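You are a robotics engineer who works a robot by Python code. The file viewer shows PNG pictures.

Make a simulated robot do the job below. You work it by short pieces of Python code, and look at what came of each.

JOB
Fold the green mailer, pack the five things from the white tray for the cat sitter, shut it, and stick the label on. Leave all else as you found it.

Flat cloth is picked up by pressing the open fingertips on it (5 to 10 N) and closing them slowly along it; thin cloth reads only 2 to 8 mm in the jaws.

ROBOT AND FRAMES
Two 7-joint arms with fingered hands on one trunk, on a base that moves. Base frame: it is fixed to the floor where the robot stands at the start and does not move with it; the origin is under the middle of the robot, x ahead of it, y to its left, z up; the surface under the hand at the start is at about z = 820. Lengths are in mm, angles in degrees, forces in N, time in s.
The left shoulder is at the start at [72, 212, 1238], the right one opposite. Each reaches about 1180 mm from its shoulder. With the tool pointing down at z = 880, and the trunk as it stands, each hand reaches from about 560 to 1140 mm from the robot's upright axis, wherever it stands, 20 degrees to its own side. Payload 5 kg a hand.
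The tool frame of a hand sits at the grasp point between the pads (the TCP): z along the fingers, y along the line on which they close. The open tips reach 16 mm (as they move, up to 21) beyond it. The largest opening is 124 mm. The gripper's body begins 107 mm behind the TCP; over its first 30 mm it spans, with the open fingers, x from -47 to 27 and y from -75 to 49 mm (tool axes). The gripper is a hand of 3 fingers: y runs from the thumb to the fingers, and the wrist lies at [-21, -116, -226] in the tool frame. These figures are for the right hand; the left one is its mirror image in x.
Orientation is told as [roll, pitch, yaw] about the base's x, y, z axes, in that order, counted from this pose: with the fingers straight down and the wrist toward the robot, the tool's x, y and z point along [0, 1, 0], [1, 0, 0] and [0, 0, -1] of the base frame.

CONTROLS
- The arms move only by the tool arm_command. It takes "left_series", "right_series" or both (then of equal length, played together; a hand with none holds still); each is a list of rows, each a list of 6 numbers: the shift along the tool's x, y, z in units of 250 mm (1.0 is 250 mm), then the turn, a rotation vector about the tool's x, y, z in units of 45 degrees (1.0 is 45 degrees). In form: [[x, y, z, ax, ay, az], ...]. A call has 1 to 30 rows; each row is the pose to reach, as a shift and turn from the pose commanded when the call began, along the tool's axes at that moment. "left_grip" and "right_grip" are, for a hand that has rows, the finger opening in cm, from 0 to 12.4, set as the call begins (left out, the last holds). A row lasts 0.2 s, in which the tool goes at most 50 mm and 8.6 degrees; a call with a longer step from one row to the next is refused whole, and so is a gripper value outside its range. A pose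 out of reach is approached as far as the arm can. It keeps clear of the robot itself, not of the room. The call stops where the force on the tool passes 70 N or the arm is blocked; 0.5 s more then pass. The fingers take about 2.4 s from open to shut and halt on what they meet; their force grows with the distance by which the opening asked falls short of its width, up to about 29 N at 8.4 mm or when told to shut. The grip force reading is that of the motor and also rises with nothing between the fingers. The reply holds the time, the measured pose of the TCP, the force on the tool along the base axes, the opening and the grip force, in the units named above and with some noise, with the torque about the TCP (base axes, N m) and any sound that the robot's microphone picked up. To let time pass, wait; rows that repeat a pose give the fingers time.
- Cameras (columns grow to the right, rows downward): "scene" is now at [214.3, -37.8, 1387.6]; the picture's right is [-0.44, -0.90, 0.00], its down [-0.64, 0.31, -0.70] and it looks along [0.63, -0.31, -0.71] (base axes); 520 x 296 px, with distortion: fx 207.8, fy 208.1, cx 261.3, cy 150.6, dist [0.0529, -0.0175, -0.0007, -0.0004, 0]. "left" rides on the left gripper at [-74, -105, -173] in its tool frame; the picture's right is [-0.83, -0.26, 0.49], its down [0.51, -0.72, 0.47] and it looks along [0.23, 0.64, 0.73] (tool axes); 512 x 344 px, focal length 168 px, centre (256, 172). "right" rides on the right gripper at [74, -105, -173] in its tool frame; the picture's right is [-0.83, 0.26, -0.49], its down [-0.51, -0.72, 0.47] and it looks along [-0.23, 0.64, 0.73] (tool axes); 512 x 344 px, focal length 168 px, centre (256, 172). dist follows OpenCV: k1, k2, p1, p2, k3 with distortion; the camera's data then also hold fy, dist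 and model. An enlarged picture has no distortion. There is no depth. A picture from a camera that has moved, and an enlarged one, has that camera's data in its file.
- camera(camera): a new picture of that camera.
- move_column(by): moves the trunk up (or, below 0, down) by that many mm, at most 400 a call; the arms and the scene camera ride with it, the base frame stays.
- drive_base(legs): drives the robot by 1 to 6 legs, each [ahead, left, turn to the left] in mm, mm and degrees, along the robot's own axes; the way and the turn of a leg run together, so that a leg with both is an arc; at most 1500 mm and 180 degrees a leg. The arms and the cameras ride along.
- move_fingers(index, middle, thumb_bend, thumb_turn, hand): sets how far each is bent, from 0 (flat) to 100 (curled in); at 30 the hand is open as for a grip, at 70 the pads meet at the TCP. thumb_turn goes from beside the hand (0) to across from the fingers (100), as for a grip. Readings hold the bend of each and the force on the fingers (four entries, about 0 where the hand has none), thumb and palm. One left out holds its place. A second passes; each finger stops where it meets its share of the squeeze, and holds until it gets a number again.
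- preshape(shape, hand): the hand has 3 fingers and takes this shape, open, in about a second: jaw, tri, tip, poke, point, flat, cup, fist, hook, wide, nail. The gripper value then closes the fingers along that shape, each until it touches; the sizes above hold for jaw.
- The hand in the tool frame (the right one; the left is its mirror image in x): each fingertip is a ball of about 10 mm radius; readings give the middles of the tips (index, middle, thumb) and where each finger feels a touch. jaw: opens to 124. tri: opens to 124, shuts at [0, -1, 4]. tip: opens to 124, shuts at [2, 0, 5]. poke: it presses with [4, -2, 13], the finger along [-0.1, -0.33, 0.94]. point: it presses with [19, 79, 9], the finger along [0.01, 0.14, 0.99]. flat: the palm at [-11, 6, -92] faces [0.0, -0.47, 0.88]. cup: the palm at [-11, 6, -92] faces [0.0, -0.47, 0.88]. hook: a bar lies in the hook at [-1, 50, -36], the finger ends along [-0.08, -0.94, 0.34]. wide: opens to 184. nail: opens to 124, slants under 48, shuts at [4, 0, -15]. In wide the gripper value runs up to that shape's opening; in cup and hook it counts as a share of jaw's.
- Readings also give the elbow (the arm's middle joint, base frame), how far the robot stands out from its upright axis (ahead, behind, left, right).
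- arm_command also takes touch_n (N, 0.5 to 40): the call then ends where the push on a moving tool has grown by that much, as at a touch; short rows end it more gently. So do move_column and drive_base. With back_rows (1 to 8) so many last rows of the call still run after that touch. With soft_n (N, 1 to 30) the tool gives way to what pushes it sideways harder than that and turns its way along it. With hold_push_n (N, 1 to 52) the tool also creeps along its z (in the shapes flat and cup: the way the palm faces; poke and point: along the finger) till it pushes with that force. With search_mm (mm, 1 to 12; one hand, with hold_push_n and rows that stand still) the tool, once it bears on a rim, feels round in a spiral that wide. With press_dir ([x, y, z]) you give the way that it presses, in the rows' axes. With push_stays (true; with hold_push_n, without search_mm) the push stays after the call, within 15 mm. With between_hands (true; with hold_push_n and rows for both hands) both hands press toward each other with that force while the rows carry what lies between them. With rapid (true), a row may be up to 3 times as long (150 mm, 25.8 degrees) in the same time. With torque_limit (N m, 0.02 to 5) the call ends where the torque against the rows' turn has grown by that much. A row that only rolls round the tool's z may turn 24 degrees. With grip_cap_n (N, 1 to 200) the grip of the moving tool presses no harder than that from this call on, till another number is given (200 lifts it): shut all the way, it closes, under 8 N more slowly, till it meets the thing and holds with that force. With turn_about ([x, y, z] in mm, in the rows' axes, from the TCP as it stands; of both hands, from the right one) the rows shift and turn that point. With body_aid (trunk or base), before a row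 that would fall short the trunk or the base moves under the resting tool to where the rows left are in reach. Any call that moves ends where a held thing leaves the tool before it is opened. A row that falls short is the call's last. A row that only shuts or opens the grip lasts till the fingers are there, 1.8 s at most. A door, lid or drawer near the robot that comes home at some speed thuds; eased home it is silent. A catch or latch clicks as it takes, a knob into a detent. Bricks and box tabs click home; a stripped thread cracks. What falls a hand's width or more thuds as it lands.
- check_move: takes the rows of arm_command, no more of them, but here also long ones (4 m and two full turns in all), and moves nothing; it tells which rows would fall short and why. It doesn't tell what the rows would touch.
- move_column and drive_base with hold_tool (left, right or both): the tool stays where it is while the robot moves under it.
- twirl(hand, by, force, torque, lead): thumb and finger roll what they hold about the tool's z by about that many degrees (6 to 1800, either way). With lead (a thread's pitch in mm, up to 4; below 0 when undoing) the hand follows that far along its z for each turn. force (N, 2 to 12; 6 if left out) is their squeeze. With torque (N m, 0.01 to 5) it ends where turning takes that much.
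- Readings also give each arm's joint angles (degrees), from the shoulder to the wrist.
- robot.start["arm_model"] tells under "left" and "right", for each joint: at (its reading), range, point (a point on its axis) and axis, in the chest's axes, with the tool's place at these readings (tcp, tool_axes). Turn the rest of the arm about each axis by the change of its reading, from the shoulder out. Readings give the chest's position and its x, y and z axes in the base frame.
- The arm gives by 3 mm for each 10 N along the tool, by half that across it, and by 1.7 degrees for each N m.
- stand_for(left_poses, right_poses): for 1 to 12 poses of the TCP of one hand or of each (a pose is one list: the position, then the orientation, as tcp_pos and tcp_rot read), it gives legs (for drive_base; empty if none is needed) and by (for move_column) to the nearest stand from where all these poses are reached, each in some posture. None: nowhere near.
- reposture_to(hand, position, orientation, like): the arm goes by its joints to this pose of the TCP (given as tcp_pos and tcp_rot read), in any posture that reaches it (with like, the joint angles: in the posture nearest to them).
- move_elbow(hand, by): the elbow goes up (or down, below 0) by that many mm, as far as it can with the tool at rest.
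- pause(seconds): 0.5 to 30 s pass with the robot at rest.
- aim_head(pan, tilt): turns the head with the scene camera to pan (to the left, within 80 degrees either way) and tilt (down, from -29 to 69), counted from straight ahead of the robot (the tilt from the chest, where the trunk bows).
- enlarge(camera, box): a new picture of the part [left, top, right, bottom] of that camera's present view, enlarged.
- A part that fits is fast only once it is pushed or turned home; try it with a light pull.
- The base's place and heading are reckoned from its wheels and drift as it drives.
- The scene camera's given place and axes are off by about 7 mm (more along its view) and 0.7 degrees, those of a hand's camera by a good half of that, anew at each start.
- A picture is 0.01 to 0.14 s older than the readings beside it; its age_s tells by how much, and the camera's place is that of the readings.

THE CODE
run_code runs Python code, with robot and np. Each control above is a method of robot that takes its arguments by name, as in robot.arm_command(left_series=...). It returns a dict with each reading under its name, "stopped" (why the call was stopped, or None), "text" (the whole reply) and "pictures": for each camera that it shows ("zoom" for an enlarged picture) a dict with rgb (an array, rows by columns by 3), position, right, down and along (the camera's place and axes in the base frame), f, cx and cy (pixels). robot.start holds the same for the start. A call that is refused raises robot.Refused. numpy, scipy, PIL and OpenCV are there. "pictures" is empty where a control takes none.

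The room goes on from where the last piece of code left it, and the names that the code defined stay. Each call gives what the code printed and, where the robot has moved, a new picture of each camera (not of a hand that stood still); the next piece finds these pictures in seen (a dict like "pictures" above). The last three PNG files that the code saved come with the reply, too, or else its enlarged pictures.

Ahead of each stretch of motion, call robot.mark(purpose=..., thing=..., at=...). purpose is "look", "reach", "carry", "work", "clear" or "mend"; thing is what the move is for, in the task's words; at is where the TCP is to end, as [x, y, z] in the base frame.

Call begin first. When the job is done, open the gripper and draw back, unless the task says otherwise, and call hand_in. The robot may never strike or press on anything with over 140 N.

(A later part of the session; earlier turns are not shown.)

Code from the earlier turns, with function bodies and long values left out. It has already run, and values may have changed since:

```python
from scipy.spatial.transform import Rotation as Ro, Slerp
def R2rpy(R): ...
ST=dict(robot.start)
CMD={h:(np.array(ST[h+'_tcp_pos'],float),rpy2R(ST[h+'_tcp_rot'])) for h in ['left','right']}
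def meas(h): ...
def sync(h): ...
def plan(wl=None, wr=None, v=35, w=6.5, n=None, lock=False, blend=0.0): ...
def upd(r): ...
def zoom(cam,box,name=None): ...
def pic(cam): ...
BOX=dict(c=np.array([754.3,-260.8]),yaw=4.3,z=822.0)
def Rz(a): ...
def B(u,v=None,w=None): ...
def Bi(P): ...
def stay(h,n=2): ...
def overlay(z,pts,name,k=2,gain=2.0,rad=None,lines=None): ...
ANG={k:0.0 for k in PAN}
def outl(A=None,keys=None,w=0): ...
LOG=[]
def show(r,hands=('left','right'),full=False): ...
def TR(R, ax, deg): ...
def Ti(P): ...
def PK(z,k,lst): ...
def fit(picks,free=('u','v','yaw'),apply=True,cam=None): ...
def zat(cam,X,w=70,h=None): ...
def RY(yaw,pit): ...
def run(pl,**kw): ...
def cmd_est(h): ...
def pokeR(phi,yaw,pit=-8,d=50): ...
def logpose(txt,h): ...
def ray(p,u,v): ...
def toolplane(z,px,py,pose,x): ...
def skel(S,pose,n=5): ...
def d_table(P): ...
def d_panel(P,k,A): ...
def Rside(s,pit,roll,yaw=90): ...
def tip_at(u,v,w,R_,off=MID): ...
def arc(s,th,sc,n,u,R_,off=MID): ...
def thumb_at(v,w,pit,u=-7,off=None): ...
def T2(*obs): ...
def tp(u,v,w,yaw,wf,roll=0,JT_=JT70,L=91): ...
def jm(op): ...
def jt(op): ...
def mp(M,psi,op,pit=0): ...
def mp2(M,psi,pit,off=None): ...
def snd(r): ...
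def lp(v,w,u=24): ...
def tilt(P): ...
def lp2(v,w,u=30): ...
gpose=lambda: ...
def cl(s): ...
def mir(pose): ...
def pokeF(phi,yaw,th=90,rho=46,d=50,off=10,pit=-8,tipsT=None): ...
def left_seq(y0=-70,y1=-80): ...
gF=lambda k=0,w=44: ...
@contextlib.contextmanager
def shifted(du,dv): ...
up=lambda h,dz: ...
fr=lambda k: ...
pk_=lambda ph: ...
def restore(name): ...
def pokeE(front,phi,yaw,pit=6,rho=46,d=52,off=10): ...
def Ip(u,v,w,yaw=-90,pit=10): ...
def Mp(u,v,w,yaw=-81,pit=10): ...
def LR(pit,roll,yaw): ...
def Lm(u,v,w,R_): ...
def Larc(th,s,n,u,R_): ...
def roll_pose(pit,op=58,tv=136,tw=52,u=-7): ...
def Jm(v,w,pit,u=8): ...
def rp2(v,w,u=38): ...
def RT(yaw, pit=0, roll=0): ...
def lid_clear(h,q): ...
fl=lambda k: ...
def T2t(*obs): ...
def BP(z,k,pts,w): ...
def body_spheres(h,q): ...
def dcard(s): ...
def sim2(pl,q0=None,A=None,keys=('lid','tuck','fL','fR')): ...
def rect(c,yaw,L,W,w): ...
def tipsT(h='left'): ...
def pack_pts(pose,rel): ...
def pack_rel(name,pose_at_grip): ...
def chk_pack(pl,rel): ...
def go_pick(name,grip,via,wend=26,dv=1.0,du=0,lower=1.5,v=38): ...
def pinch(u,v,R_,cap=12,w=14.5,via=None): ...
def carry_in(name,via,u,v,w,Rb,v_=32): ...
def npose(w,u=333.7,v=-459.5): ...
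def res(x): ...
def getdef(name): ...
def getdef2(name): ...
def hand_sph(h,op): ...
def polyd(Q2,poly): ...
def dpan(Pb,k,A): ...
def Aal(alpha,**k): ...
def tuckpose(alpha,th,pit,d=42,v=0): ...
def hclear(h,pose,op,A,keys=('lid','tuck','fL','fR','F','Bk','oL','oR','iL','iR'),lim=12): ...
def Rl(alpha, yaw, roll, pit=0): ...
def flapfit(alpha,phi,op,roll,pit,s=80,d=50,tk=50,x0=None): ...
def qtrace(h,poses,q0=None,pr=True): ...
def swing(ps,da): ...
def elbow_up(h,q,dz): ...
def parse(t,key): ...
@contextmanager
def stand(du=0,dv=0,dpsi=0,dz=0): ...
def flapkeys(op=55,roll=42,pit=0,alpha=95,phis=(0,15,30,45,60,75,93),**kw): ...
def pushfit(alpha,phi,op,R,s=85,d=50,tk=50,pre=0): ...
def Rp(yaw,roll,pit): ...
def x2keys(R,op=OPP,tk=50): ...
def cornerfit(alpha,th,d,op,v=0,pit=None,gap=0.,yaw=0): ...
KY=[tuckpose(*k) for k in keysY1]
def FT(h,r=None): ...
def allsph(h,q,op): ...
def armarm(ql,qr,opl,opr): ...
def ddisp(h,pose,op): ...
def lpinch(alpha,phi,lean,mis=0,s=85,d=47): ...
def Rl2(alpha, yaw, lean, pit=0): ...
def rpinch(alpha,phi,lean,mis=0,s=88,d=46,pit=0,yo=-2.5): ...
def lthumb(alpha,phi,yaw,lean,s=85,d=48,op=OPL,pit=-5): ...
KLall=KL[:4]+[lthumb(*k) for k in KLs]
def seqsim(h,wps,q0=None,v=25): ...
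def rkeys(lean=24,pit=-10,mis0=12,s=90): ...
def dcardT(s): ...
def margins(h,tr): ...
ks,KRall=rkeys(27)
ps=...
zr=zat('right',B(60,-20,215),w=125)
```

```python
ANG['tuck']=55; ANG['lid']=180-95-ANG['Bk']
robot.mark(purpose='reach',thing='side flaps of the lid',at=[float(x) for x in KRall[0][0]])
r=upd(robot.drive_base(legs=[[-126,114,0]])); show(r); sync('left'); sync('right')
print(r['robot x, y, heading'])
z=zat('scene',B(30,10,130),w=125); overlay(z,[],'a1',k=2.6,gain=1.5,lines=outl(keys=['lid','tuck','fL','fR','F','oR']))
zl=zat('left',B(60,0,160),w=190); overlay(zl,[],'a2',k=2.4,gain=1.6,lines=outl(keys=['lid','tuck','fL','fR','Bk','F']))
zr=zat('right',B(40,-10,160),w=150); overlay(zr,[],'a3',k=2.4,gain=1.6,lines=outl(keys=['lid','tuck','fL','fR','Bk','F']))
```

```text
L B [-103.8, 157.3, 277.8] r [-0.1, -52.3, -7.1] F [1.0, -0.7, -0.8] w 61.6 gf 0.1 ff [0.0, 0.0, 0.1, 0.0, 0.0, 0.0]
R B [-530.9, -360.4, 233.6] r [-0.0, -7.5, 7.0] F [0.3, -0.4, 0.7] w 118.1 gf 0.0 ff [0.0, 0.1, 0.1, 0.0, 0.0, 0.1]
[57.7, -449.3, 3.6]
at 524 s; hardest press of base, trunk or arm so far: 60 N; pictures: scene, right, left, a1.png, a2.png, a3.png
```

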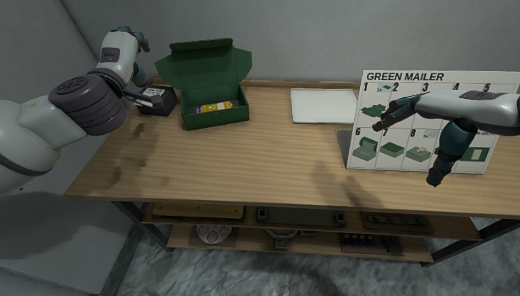

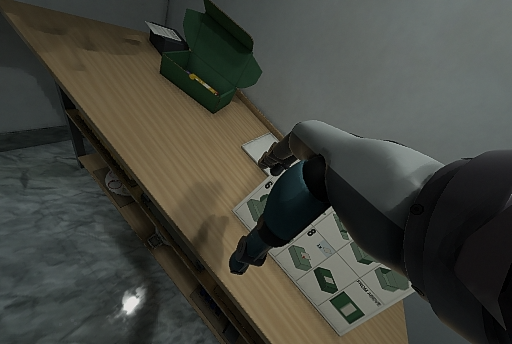

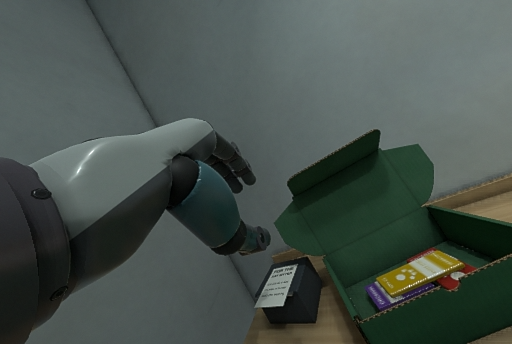

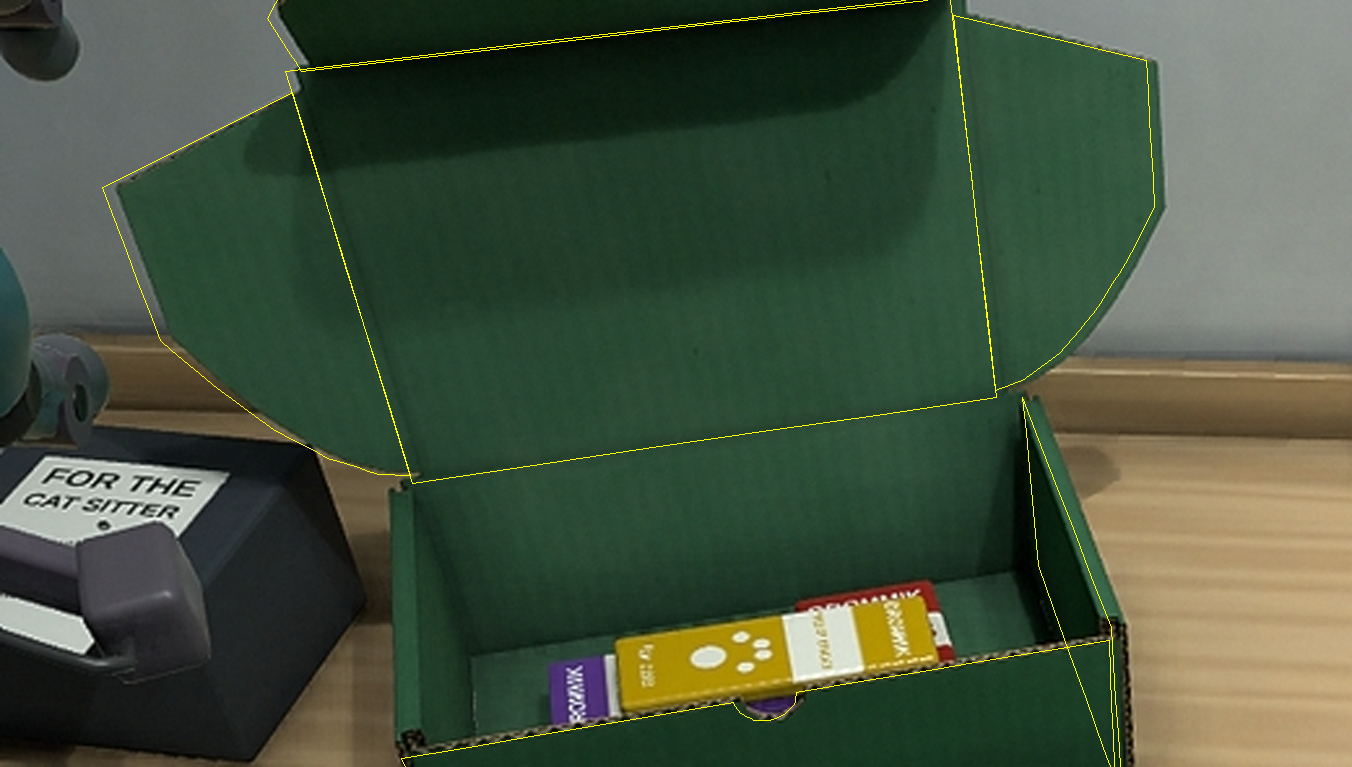

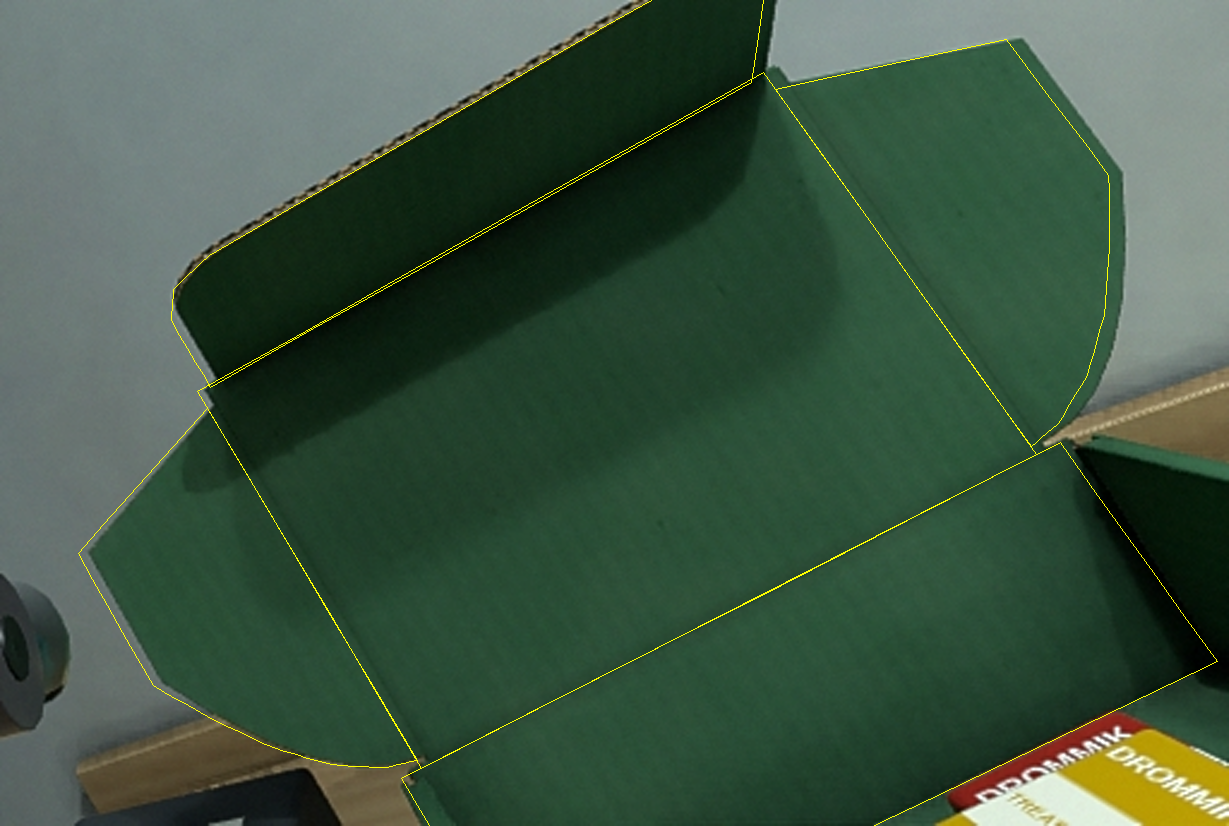

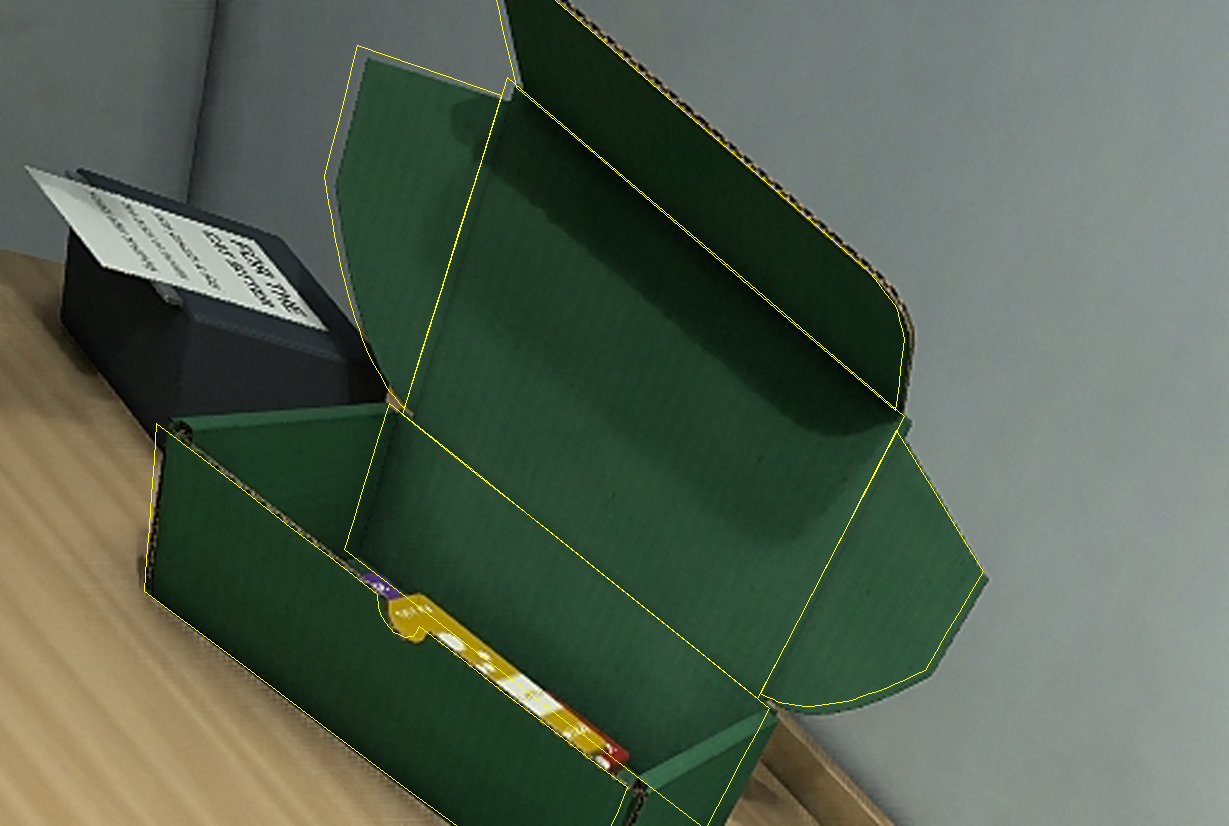

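```python
picks=PK(z,2.6,[(118,187,'fL',276,182),(1156,61,'fR',276,-182),(1165,208,'fR',222,-182),(171,342,'fL',222,182),(300,71,'lid',306,113),(742,703,'F',-155.5,10.8),(805,691,'F',-155.5,-10.8)])
picks+=PK(zl,2.4,[(90,553,'fL',276,182),(163,683,'fL',222,182),(1021,39,'fR',276,-182),(1122,172,'fR',222,-182),(779,69,'lid',306,-113),(208,392,'lid',306,113)])
picks+=PK(zr,2.4,[(367,58,'fL',276,182),(336,188,'fL',222,182),(987,579,'fR',276,-182),(930,676,'fR',222,-182),(910,424,'lid',306,-113),(516,89,'lid',306,113)])
c_old=B(0,0,0).copy(); y_old=BOX['yaw']
fit(picks,free=('u','v','yaw','lid'))
# the same drift applies to the table frame
dy=BOX['yaw']-y_old; dc=B(0,0,0)-c_old; print(dc.round(1),round(dy,2))
overlay(zl,[],'a2',k=2.4,gain=1.6,lines=outl(keys=['lid','tuck','fL','fR','Bk','F'])); overlay(zr,[],'a3',k=2.4,gain=1.6,lines=outl(keys=['lid','tuck','fL','fR','Bk','F']))
```

```text
fit {'u': np.float64(-1.3), 'v': np.float64(-3.6), 'yaw': np.float64(-0.3), 'lid': np.float64(-0.6)} res mm [1.0, 0.7, 0.5, 1.2, 0.9, 0.5, 0.9, 2.2, 1.0, 2.0, 1.5, 1.5, 2.1, 2.4, 3.1, 1.4, 0.3, 1.0, 1.9] 
box in table frame [201.1  83.2   0. ] 17.58
[ 0.2 -3.9  0. ] -0.3
at 524 s; hardest press of base, trunk or arm so far: 60 N; pictures: a2.png, a3.png
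```

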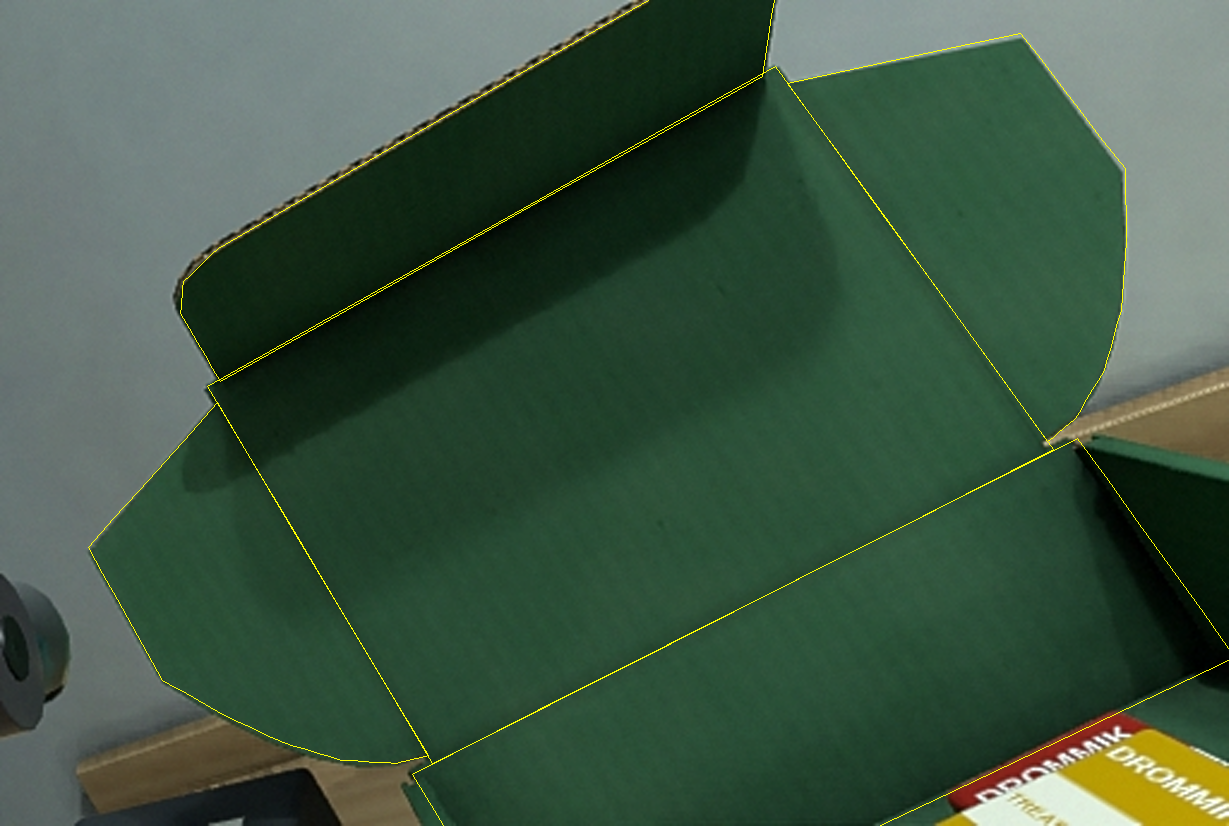

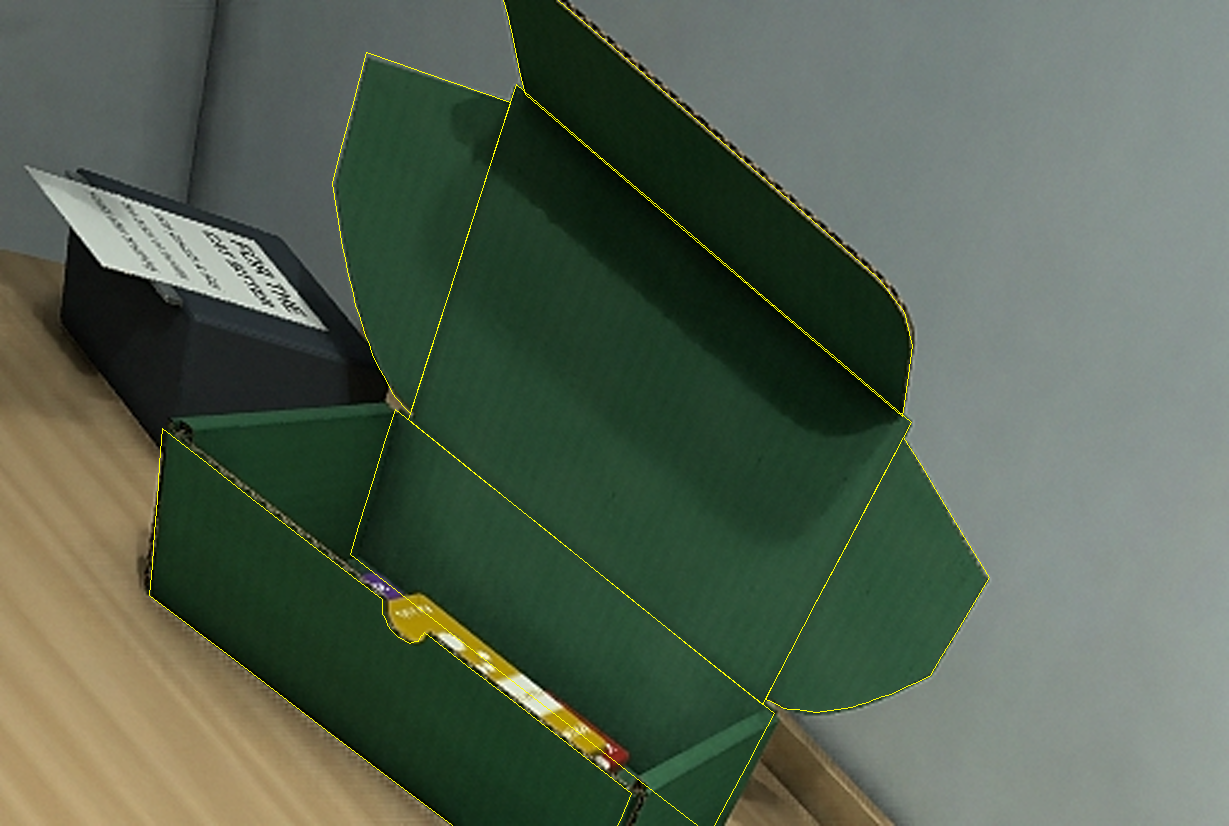

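```python
AL=95.5; ANG['tuck']=54
def pathclear(h,poses,ops,A,keys=('lid','tuck','fL','fR','F','oL','oR'),sub=3,p0=None):
    worst={}
    prev=p0 or CMD[h]
    for i,ps in enumerate(poses):
        op=ops[i] if hasattr(ops,'__len__') else ops
        sl=Slerp([0,1],Ro.from_matrix([prev[1],ps[1]]))
        for t in np.linspace(0,1,sub+1)[1:]:
            c=hclear(h,(prev[0]+(ps[0]-prev[0])*t,sl(t).as_matrix()),op,A,keys=keys,lim=30)
            for k,d in c.items():
                n=min(d,key=d.get)
                if k not in worst or d[n]<worst[k][0]: worst[k]=(d[n],n,i)
        prev=ps
    return worst
OPL=62
KLp=[mir(k) for k in flapkeys(OPL,38,-5,AL,phis=(-7,0,15,30,45),s=82,d=50,tk=54)]
L0=(KLp[0][0]+B(-4,0,0)-B(0,0,0),KLp[0][1])
print('L0',Bi(L0[0]).round(0),R2rpy(Rz(-BOX['yaw'])@L0[1]).round(0),hclear('left',L0,OPL,ANG))
def toff(ps,d): return (ps[0]+ps[1]@np.array(d,float),ps[1])
for off in((0,-20,-60),(0,-35,-45),(0,-40,-25)):
    preL=toff(L0,off)
    wl=[(B(-20,165,275),mir((B(0,0,0),Rl(AL,75,25,-18)))[1]),preL,L0]
    pl=plan(wl,None,v=28,w=7,blend=0); print(off,Bi(preL[0]).round(0),len(pl['left']),pathclear('left',pl['left'],OPL,ANG),margins('left',qtrace('left',pl['left'])))
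def rkeys(lean=27,pit=-10,mis0=12,s=90,al=AL):
    ks=[(al,0,lean,mis0,pit),(al,15,lean,mis0,pit),(al,30,lean,mis0*.8,pit*.8),(al,45,lean,mis0*.5,pit*.5),(al,60,lean+1,mis0*.2,pit*.2),(95,75,lean+2,0,0),(94,92,lean+2,-2,0),(80,92,lean+1,-2,0),(65,92,lean,-2,0),(55,92,lean-1,-2,0),(46,92,lean-2,-2,0)]
    return ks,[rpinch(a,p,l,m,s=s,pit=t) for a,p,l,m,t in ks]
ks,KRall=rkeys(); RR0=rpinch(AL,0,27,4,s=90,pit=-8)
print('R0',Bi(RR0[0]).round(0),hclear('right',RR0,36,ANG,lim=20),hclear('right',RR0,2.5,ANG,lim=20))
preR=(RR0[0]+B(-4,-52,28)-B(0,0,0),RR0[1])
wr=[(B(-150,-265,235),Rl2(AL,-2,15,-10)),(B(30,-240,215),RR0[1]),preR,RR0]
pl=plan(None,wr,v=38,w=7,blend=0); n=len(pl['right']); ops=np.maximum(118-10*np.arange(n),44)
print(n,pathclear('right',pl['right'],ops,ANG),margins('right',qtrace('right',pl['right'])))
```

```text
L0 [ 93. 129. 164.] [  34.   -7. -130.] {'lid': {'m0': 4.2, 'm': 7.1}, 'fL': {'t': 3.0}}
(0, -20, -60) [ 84. 171. 210.] 20 {'tuck': (13.2, 'm', 19), 'fL': (3.0, 't', 19), 'lid': (4.2, 'm0', 19)} {'card': 580, 'wall': 43, 'table': 248, 'err': 0, 'q4': 27, 'q6': 90, 'q7': 131, 'q6min': 24}
(0, -35, -45) [ 99. 176. 196.] 20 {'tuck': (13.2, 'm', 19), 'fL': (1.3, 'm0', 17), 'lid': (2.7, 'm0', 18)} {'card': 580, 'wall': 43, 'table': 247, 'err': 0, 'q4': 20, 'q6': 94, 'q7': 134, 'q6min': 24}
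(0, -40, -25) [109. 171. 179.] 20 {'tuck': (12.9, 'm', 15), 'fL': (-7.5, 'm0', 17), 'lid': (-4.3, 'm0', 18)} {'card': 579, 'wall': 43, 'table': 247, 'err': 0, 'q4': 11, 'q6': 95, 'q7': 137, 'q6min': 24}
R0 [  95. -159.  171.] {'fR': {'i0': 19.8, 'm0': 18.3, 'm': 19.4, 't0': 15.5}} {'fR': {'i0': 3.3, 'i': 4.4, 'm0': 1.8, 'm': 3.0, 't0': -1.0, 't': 5.4}}
19 {'fR': (17.6, 'i0', 17)} {'card': 16, 'wall': 759, 'table': 126, 'err': 0, 'q4': 30, 'q6': 87, 'q7': 31, 'q6min': 57}
at 524 s; hardest press of base, trunk or arm so far: 60 N; pictures: none, as the robot has not moved
```

```python
def prof(h,tr,key):
    return [margins(h,[t])[key] for t in tr]
RR0=rpinch(AL,0,25,10,s=90,pit=-10)
print('R0',Bi(RR0[0]).round(0),hclear('right',RR0,36,ANG,lim=20))
for wp in ([(-170,-190,255),(50,-178,245),(90,-176,222)],[(-220,-150,260),(45,-172,248),(90,-172,226)]):
    wr=[(B(*wp[0]),Rl2(AL,-12,12,-10)),(B(*wp[1]),RR0[1]),(B(*wp[2]),RR0[1]),RR0]
    plR=plan(None,wr,v=38,w=7,blend=1); n=len(plR['right']); ops=np.maximum(118-10*np.arange(n),44); tr=qtrace('right',plR['right'])
    print(n,pathclear('right',plR['right'],ops,ANG),margins('right',tr),prof('right',tr,'card'))
preL=toff(L0,(0,-18,-62))
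wl=[(B(10,165,270),mir((B(0,0,0),Rl(AL,70,25,-18)))[1]),preL,L0]
plL=plan(wl,None,v=28,w=7); tl=qtrace('left',plL['left']); print(pathclear('left',plL['left'],OPL,ANG),prof('left',tl,'wall'),[t[2].round(0).tolist() for t in tl[::4]])
```

```text
R0 [  95. -160.  171.] {'fR': {'i0': 20.0, 'm0': 16.2, 'm': 17.0, 't0': 14.7, 't': 19.5}}
19 {'fR': (7.4, 'm0', 17)} {'card': 71, 'wall': 739, 'table': 119, 'err': 0, 'q4': 41, 'q6': 95, 'q7': 46, 'q6min': 58} [331, 309, 287, 259, 234, 210, 189, 168, 150, 134, 119, 103, 89, 78, 72, 71, 77, 83, 85]
20 {'fR': (7.1, 'm0', 18)} {'card': 76, 'wall': 739, 'table': 115, 'err': 0, 'q4': 41, 'q6': 99, 'q7': 52, 'q6min': 57} [336, 318, 293, 267, 243, 222, 203, 185, 170, 158, 143, 125, 109, 95, 84, 77, 76, 82, 85, 85]
{'tuck': (9.0, 'm', 14), 'fL': (3.0, 't', 19), 'lid': (4.2, 'm0', 19)} [58, 52, 49, 48, 49, 51, 56, 63, 74, 87, 94, 104, 116, 130, 137, 142, 142, 143, 159, 174] [[-496.0, 515.0, 296.0], [-487.0, 524.0, 354.0], [-421.0, 499.0, 387.0], [-357.0, 457.0, 364.0], [-271.0, 375.0, 364.0]]
at 524 s; hardest press of base, trunk or arm so far: 60 N; pictures: none, as the robot has not moved
```

```python
robot.mark(purpose='reach',thing='side flaps of the lid',at=[float(x) for x in RR0[0]])
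wr=[(B(-170,-190,255),Rl2(AL,-12,12,-10)),(B(50,-178,245),RR0[1]),(B(92,-176,222),RR0[1])]
wl=[(B(10,165,270),mir((B(0,0,0),Rl(AL,70,25,-18)))[1]),preL]
pl=plan(wl,wr,v=40,w=7.5,blend=1); print(len(pl['left']))
r=run(pl,left_grip=OPL/10,right_grip=4.0)
print(Ti(ST['left_elbow']).round(0),Ti(ST['right_elbow']).round(0))
z=zat('scene',B(50,10,160),w=150); overlay(z,[],'a1',k=2.6,gain=1.5,lines=outl(keys=['lid','tuck','fL','fR','F']))
zl=pic('left'); overlay(zl,[],'a2',k=2.4,gain=1.6,lines=outl(keys=['lid','tuck','fL','fR']))
zr=pic('right'); overlay(zr,[],'a3',k=2.4,gain=1.6,lines=outl(keys=['lid','tuck','fL','fR']))
```

```text
17
L B [81.0, 173.1, 215.4] r [34.1, -7.6, -130.2] F [0.7, 0.2, 0.7] w 61.6 gf 0.0 ff [0.0, 0.0, 0.0, 0.0, 0.0, 0.0]
R B [90.8, -173.1, 223.1] r [24.1, -3.6, -14.2] F [0.3, -0.3, -0.1] w 39.9 gf 0.1 ff [0.0, 0.1, 0.1, 0.0, 0.1, 0.0]
[-250.  348.  368.] [-183. -334.  314.]
at 529 s; hardest press of base, trunk or arm so far: 60 N; pictures: scene, right, left, a1.png, a2.png, a3.png
```

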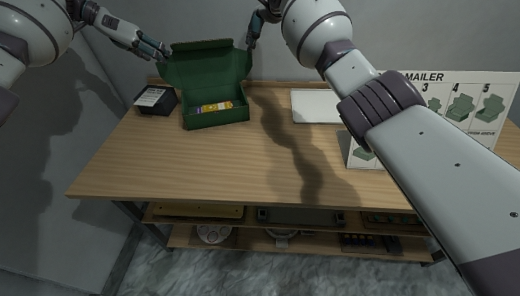

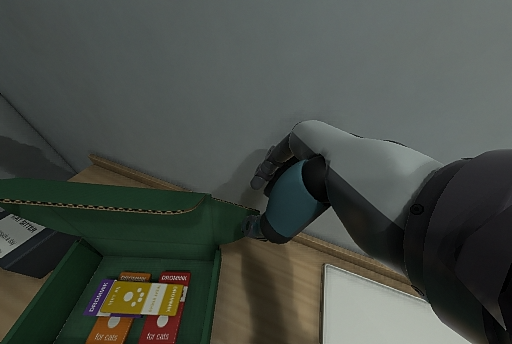

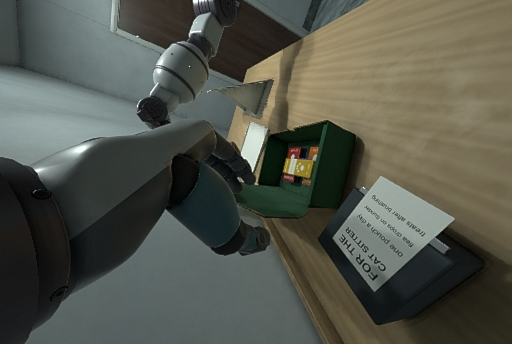

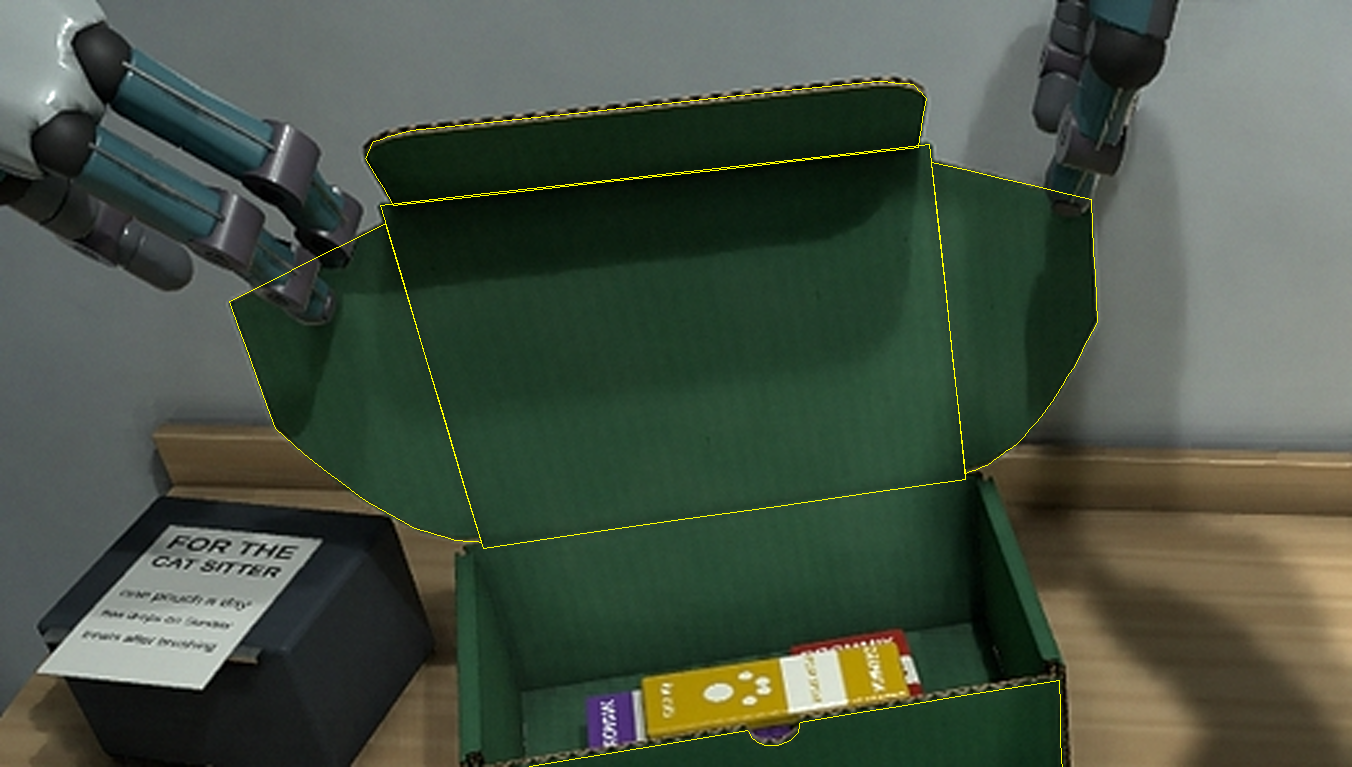

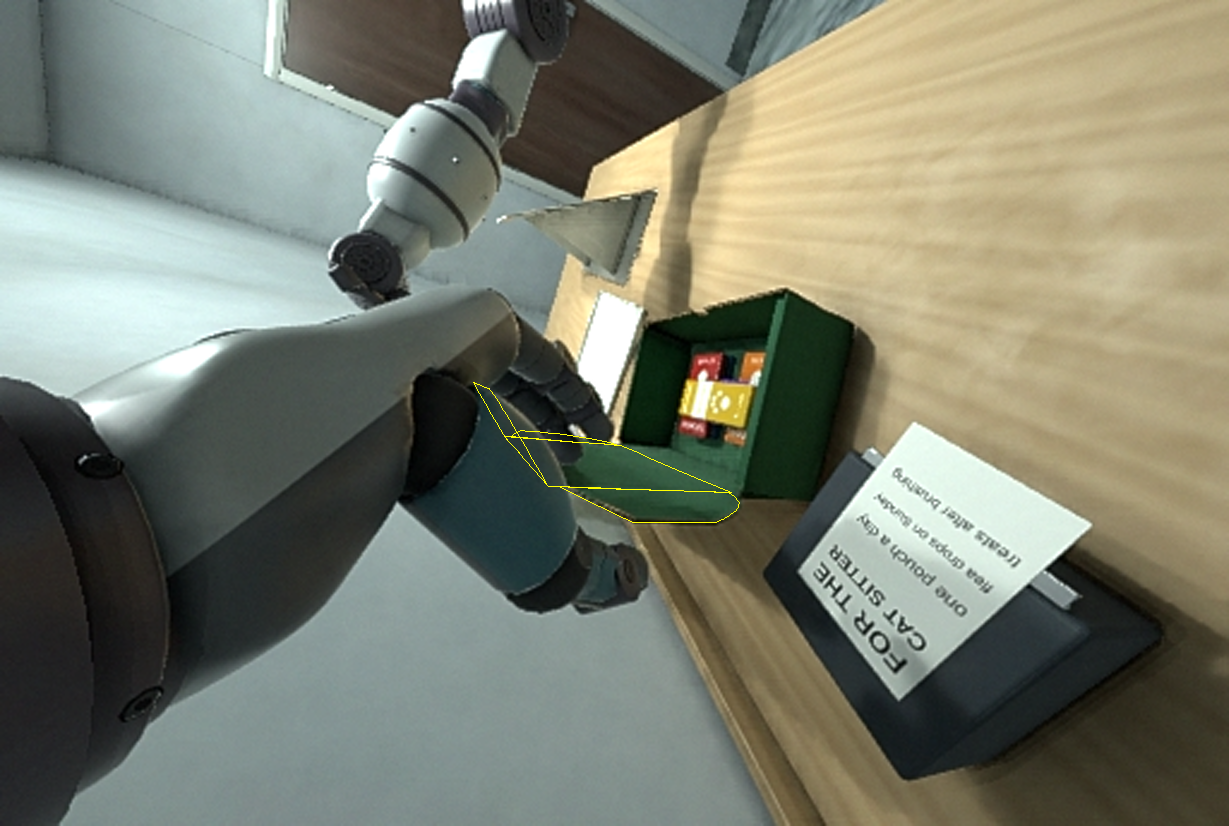

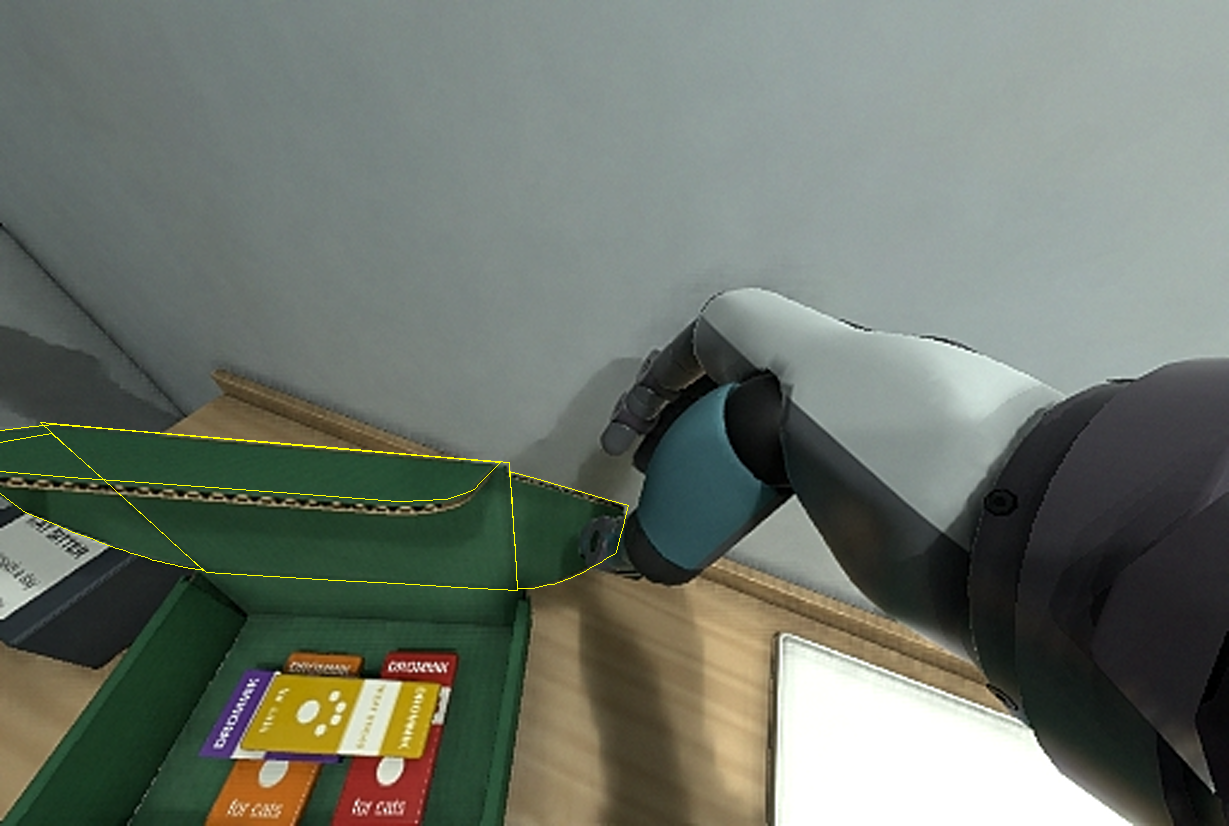

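```python
LAB1=zoom('left',[310,165,490,330]); 
pl=plan([toff(L0,(0,-6,-22)),L0],[RR0],v=13,w=5); 
r=run(pl,right_grip=2.4,grip_cap_n=28)
print(FT('left'),FT('right'))
if max(np.linalg.norm(r['left_wrist_force']),np.linalg.norm(r['right_wrist_force']))<3:
    r=run(stay('right',1),right_grip=0,grip_cap_n=28); show(r,('left',)); print(r['right_fingertips'],FT('left'),FT('right'))
z=zat('scene',B(50,10,160),w=150); overlay(z,[],'a1',k=2.6,gain=1.5,lines=outl(keys=['lid','tuck','fL','fR','F']))
zl=zoom('left',[170,120,350,280]); overlay(zl,[],'a2',k=2.4,gain=1.6,lines=outl(keys=['lid','tuck','fL','fR']))
zr=zoom('right',[140,130,320,290]); overlay(zr,[],'a3',k=2.4,gain=1.6,lines=outl(keys=['lid','tuck','fL','fR']))
```

```text
L B [92.6, 128.4, 164.9] r [34.0, -7.4, -130.2] F [-0.7, 0.0, -0.4] w 61.6 gf 0.0 ff [0.0, 0.0, 0.0, 0.0, 0.1, 0.0]
R B [93.4, -158.7, 173.1] r [23.8, -4.1, -14.3] F [0.1, -0.6, -0.9] w 24.9 gf 0.0 ff [0.1, 0.0, 0.0, 0.0, 0.0, 0.1]
(array([-0.6,  0.3, -0.4]), array([-0.02, -0.04,  0.01])) (array([-0.1, -0.6, -0.9]), array([-0.01,  0.02,  0.03]))
R B [93.7, -159.0, 172.8] r [24.0, -4.0, -14.3] F [-0.7, -0.3, 0.9] w 2.4 gf 27.8 ff [1.7, 1.8, 0.0, 0.1, 3.8, 0.0]
  > right_touch: [[6.6, -2.3, 2.2], [-17.2, 1.9, 2.4], [2.4, -5.2, 5.5]]
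L B [93.0, 128.6, 164.6] r [33.9, -7.5, -130.0] F [-0.3, 0.5, -0.1] w 61.6 gf 0.0 ff [0.1, 0.1, 0.0, 0.1, 0.1, 0.1]
  > right_touch: [[6.6, -2.3, 2.2], [-17.2, 1.9, 2.4], [2.4, -5.2, 5.5]]
[[8.0, 6.1, 4.5], [-16.7, 9.7, 4.9], [0.2, -12.9, 3.2]] (array([-0.1,  0.6, -0.1]), array([0., 0., 0.])) (array([-0.8, -0. ,  0.9]), array([0.02, 0.  , 0.04]))
at 533 s; hardest press of base, trunk or arm so far: 60 N; pictures: scene, right, left, a1.png, a2.png, a3.png
```

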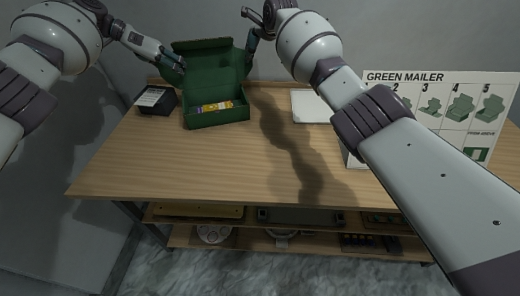

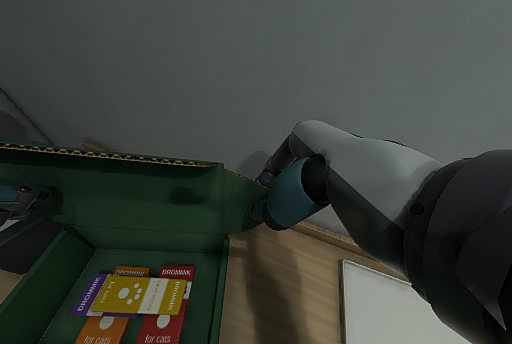

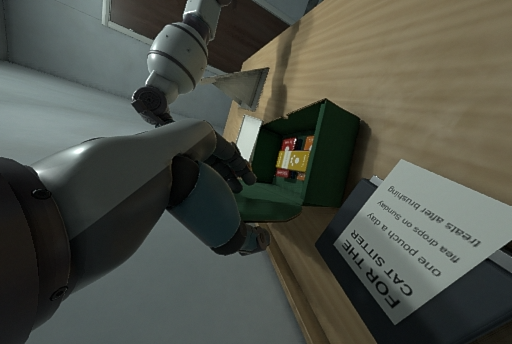

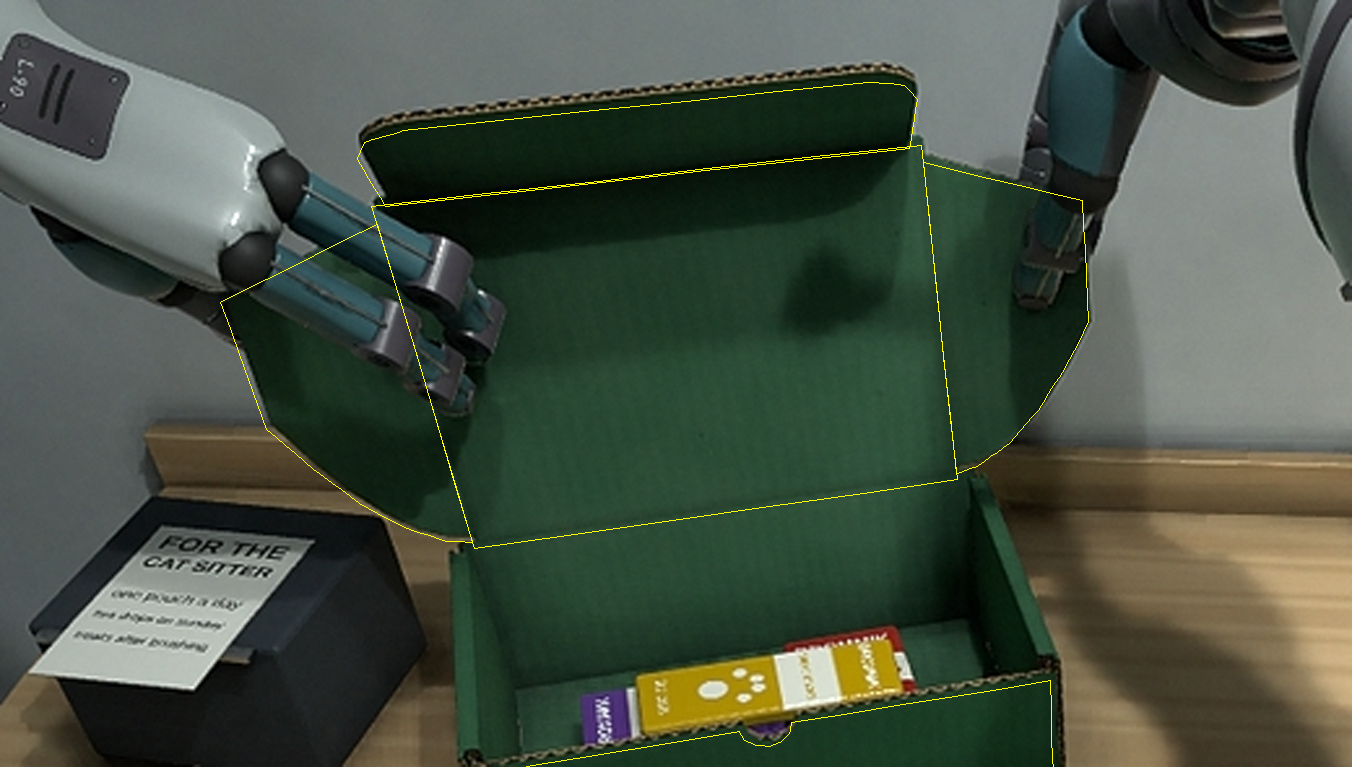

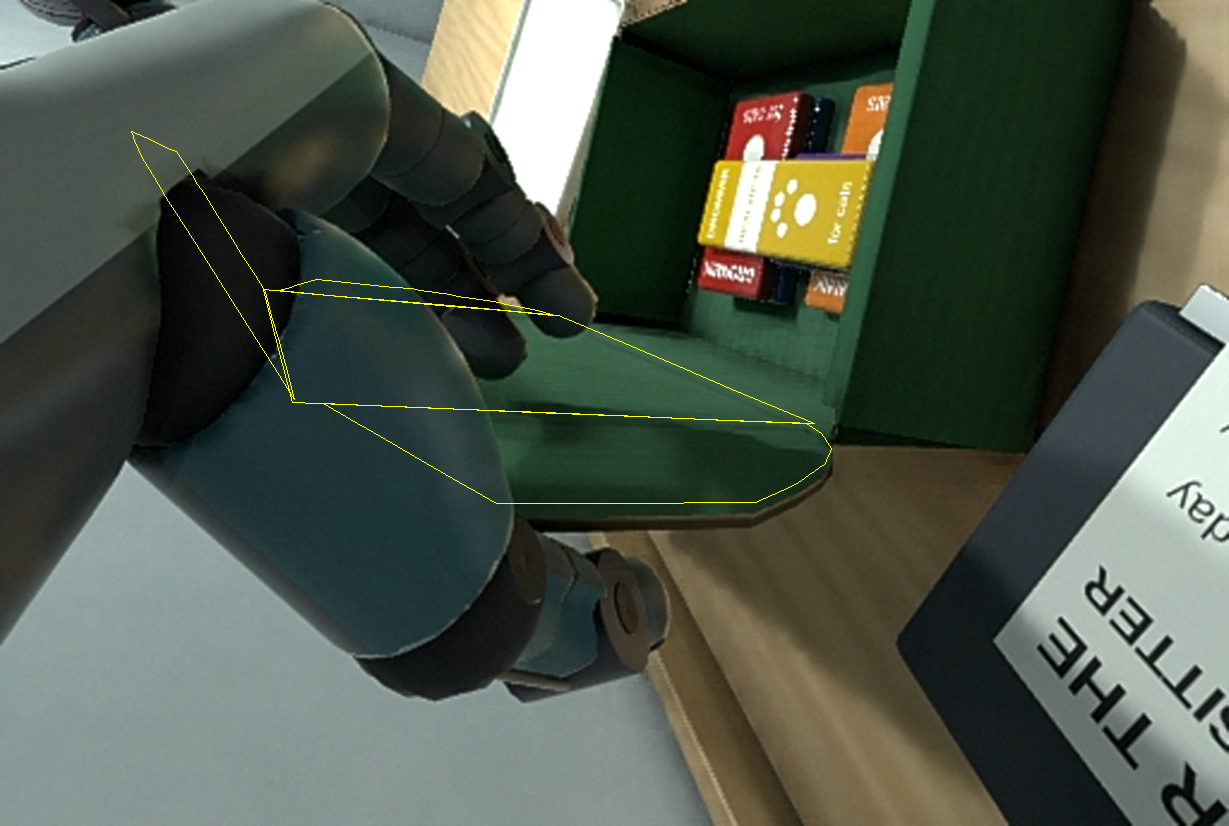

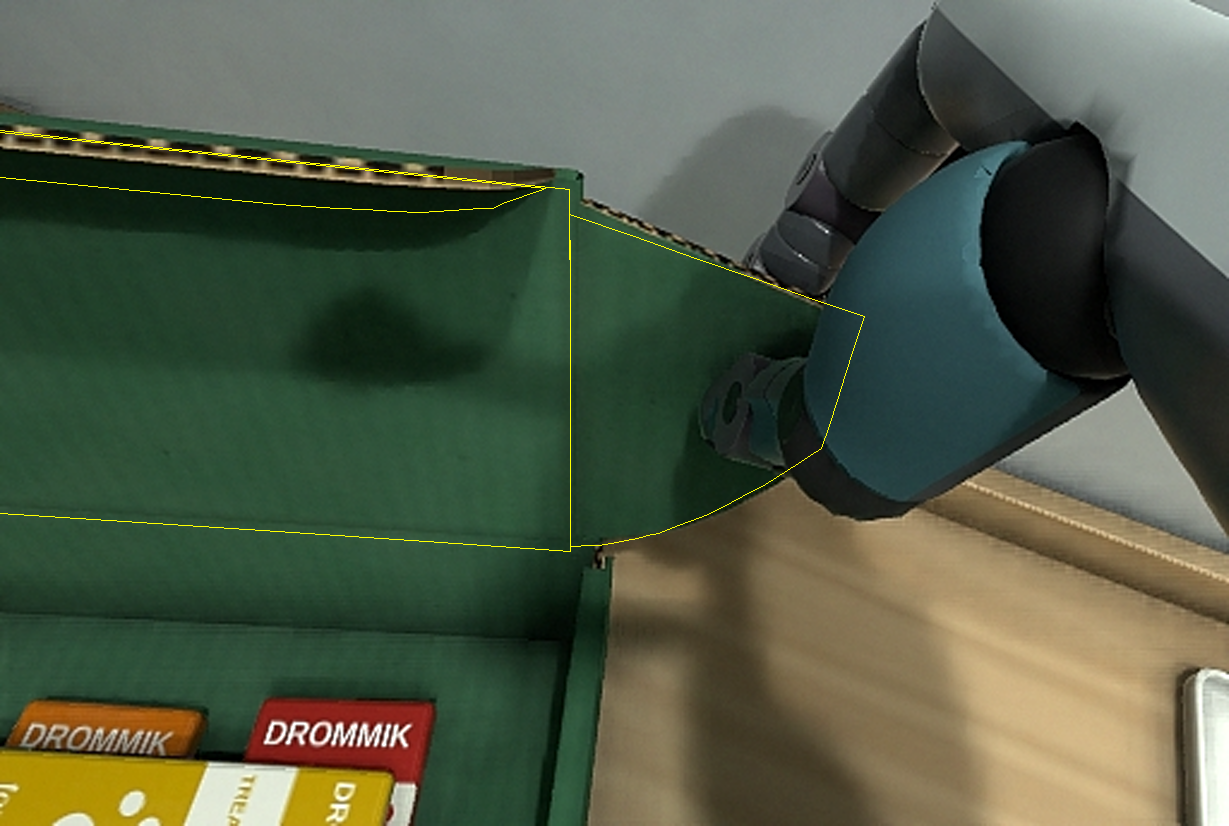

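```python
r=robot.camera(camera='right'); print([k for k in r.keys()][:40]); print(r['text'][:900])
for t in LOG:
    for h in('left','right'):
        w=parse(t,h+'_grip_width'); g=parse(t,h+'_grip_force'); ff=parse(t,h+'_finger forces')
        if w is not None and w<8 and g>20 and ff is not None and int(parse(t,'time_s'))%3==0: print(int(parse(t,'time_s')),h[0],w,g,ff.tolist())
```

```text
['stopped', 'text', 'taken', 'pictures']
taken
189 l 0.0 23.7 [13.0, 9.2, 0.1, 0.1, 22.0, 0.1]
192 l 0.0 23.9 [14.2, 9.3, 0.0, 0.1, 23.9, 0.1]
198 l 0.0 23.9 [13.4, 8.9, 0.0, 0.1, 22.7, 0.0]
201 l 0.0 23.7 [12.8, 9.6, 0.0, 0.0, 21.7, 0.1]
393 r 0.0 29.3 [21.9, 9.7, 0.0, 0.0, 30.7, 0.0]
at 533 s; hardest press of base, trunk or arm so far: 60 N; pictures: none, as the robot has not moved
```

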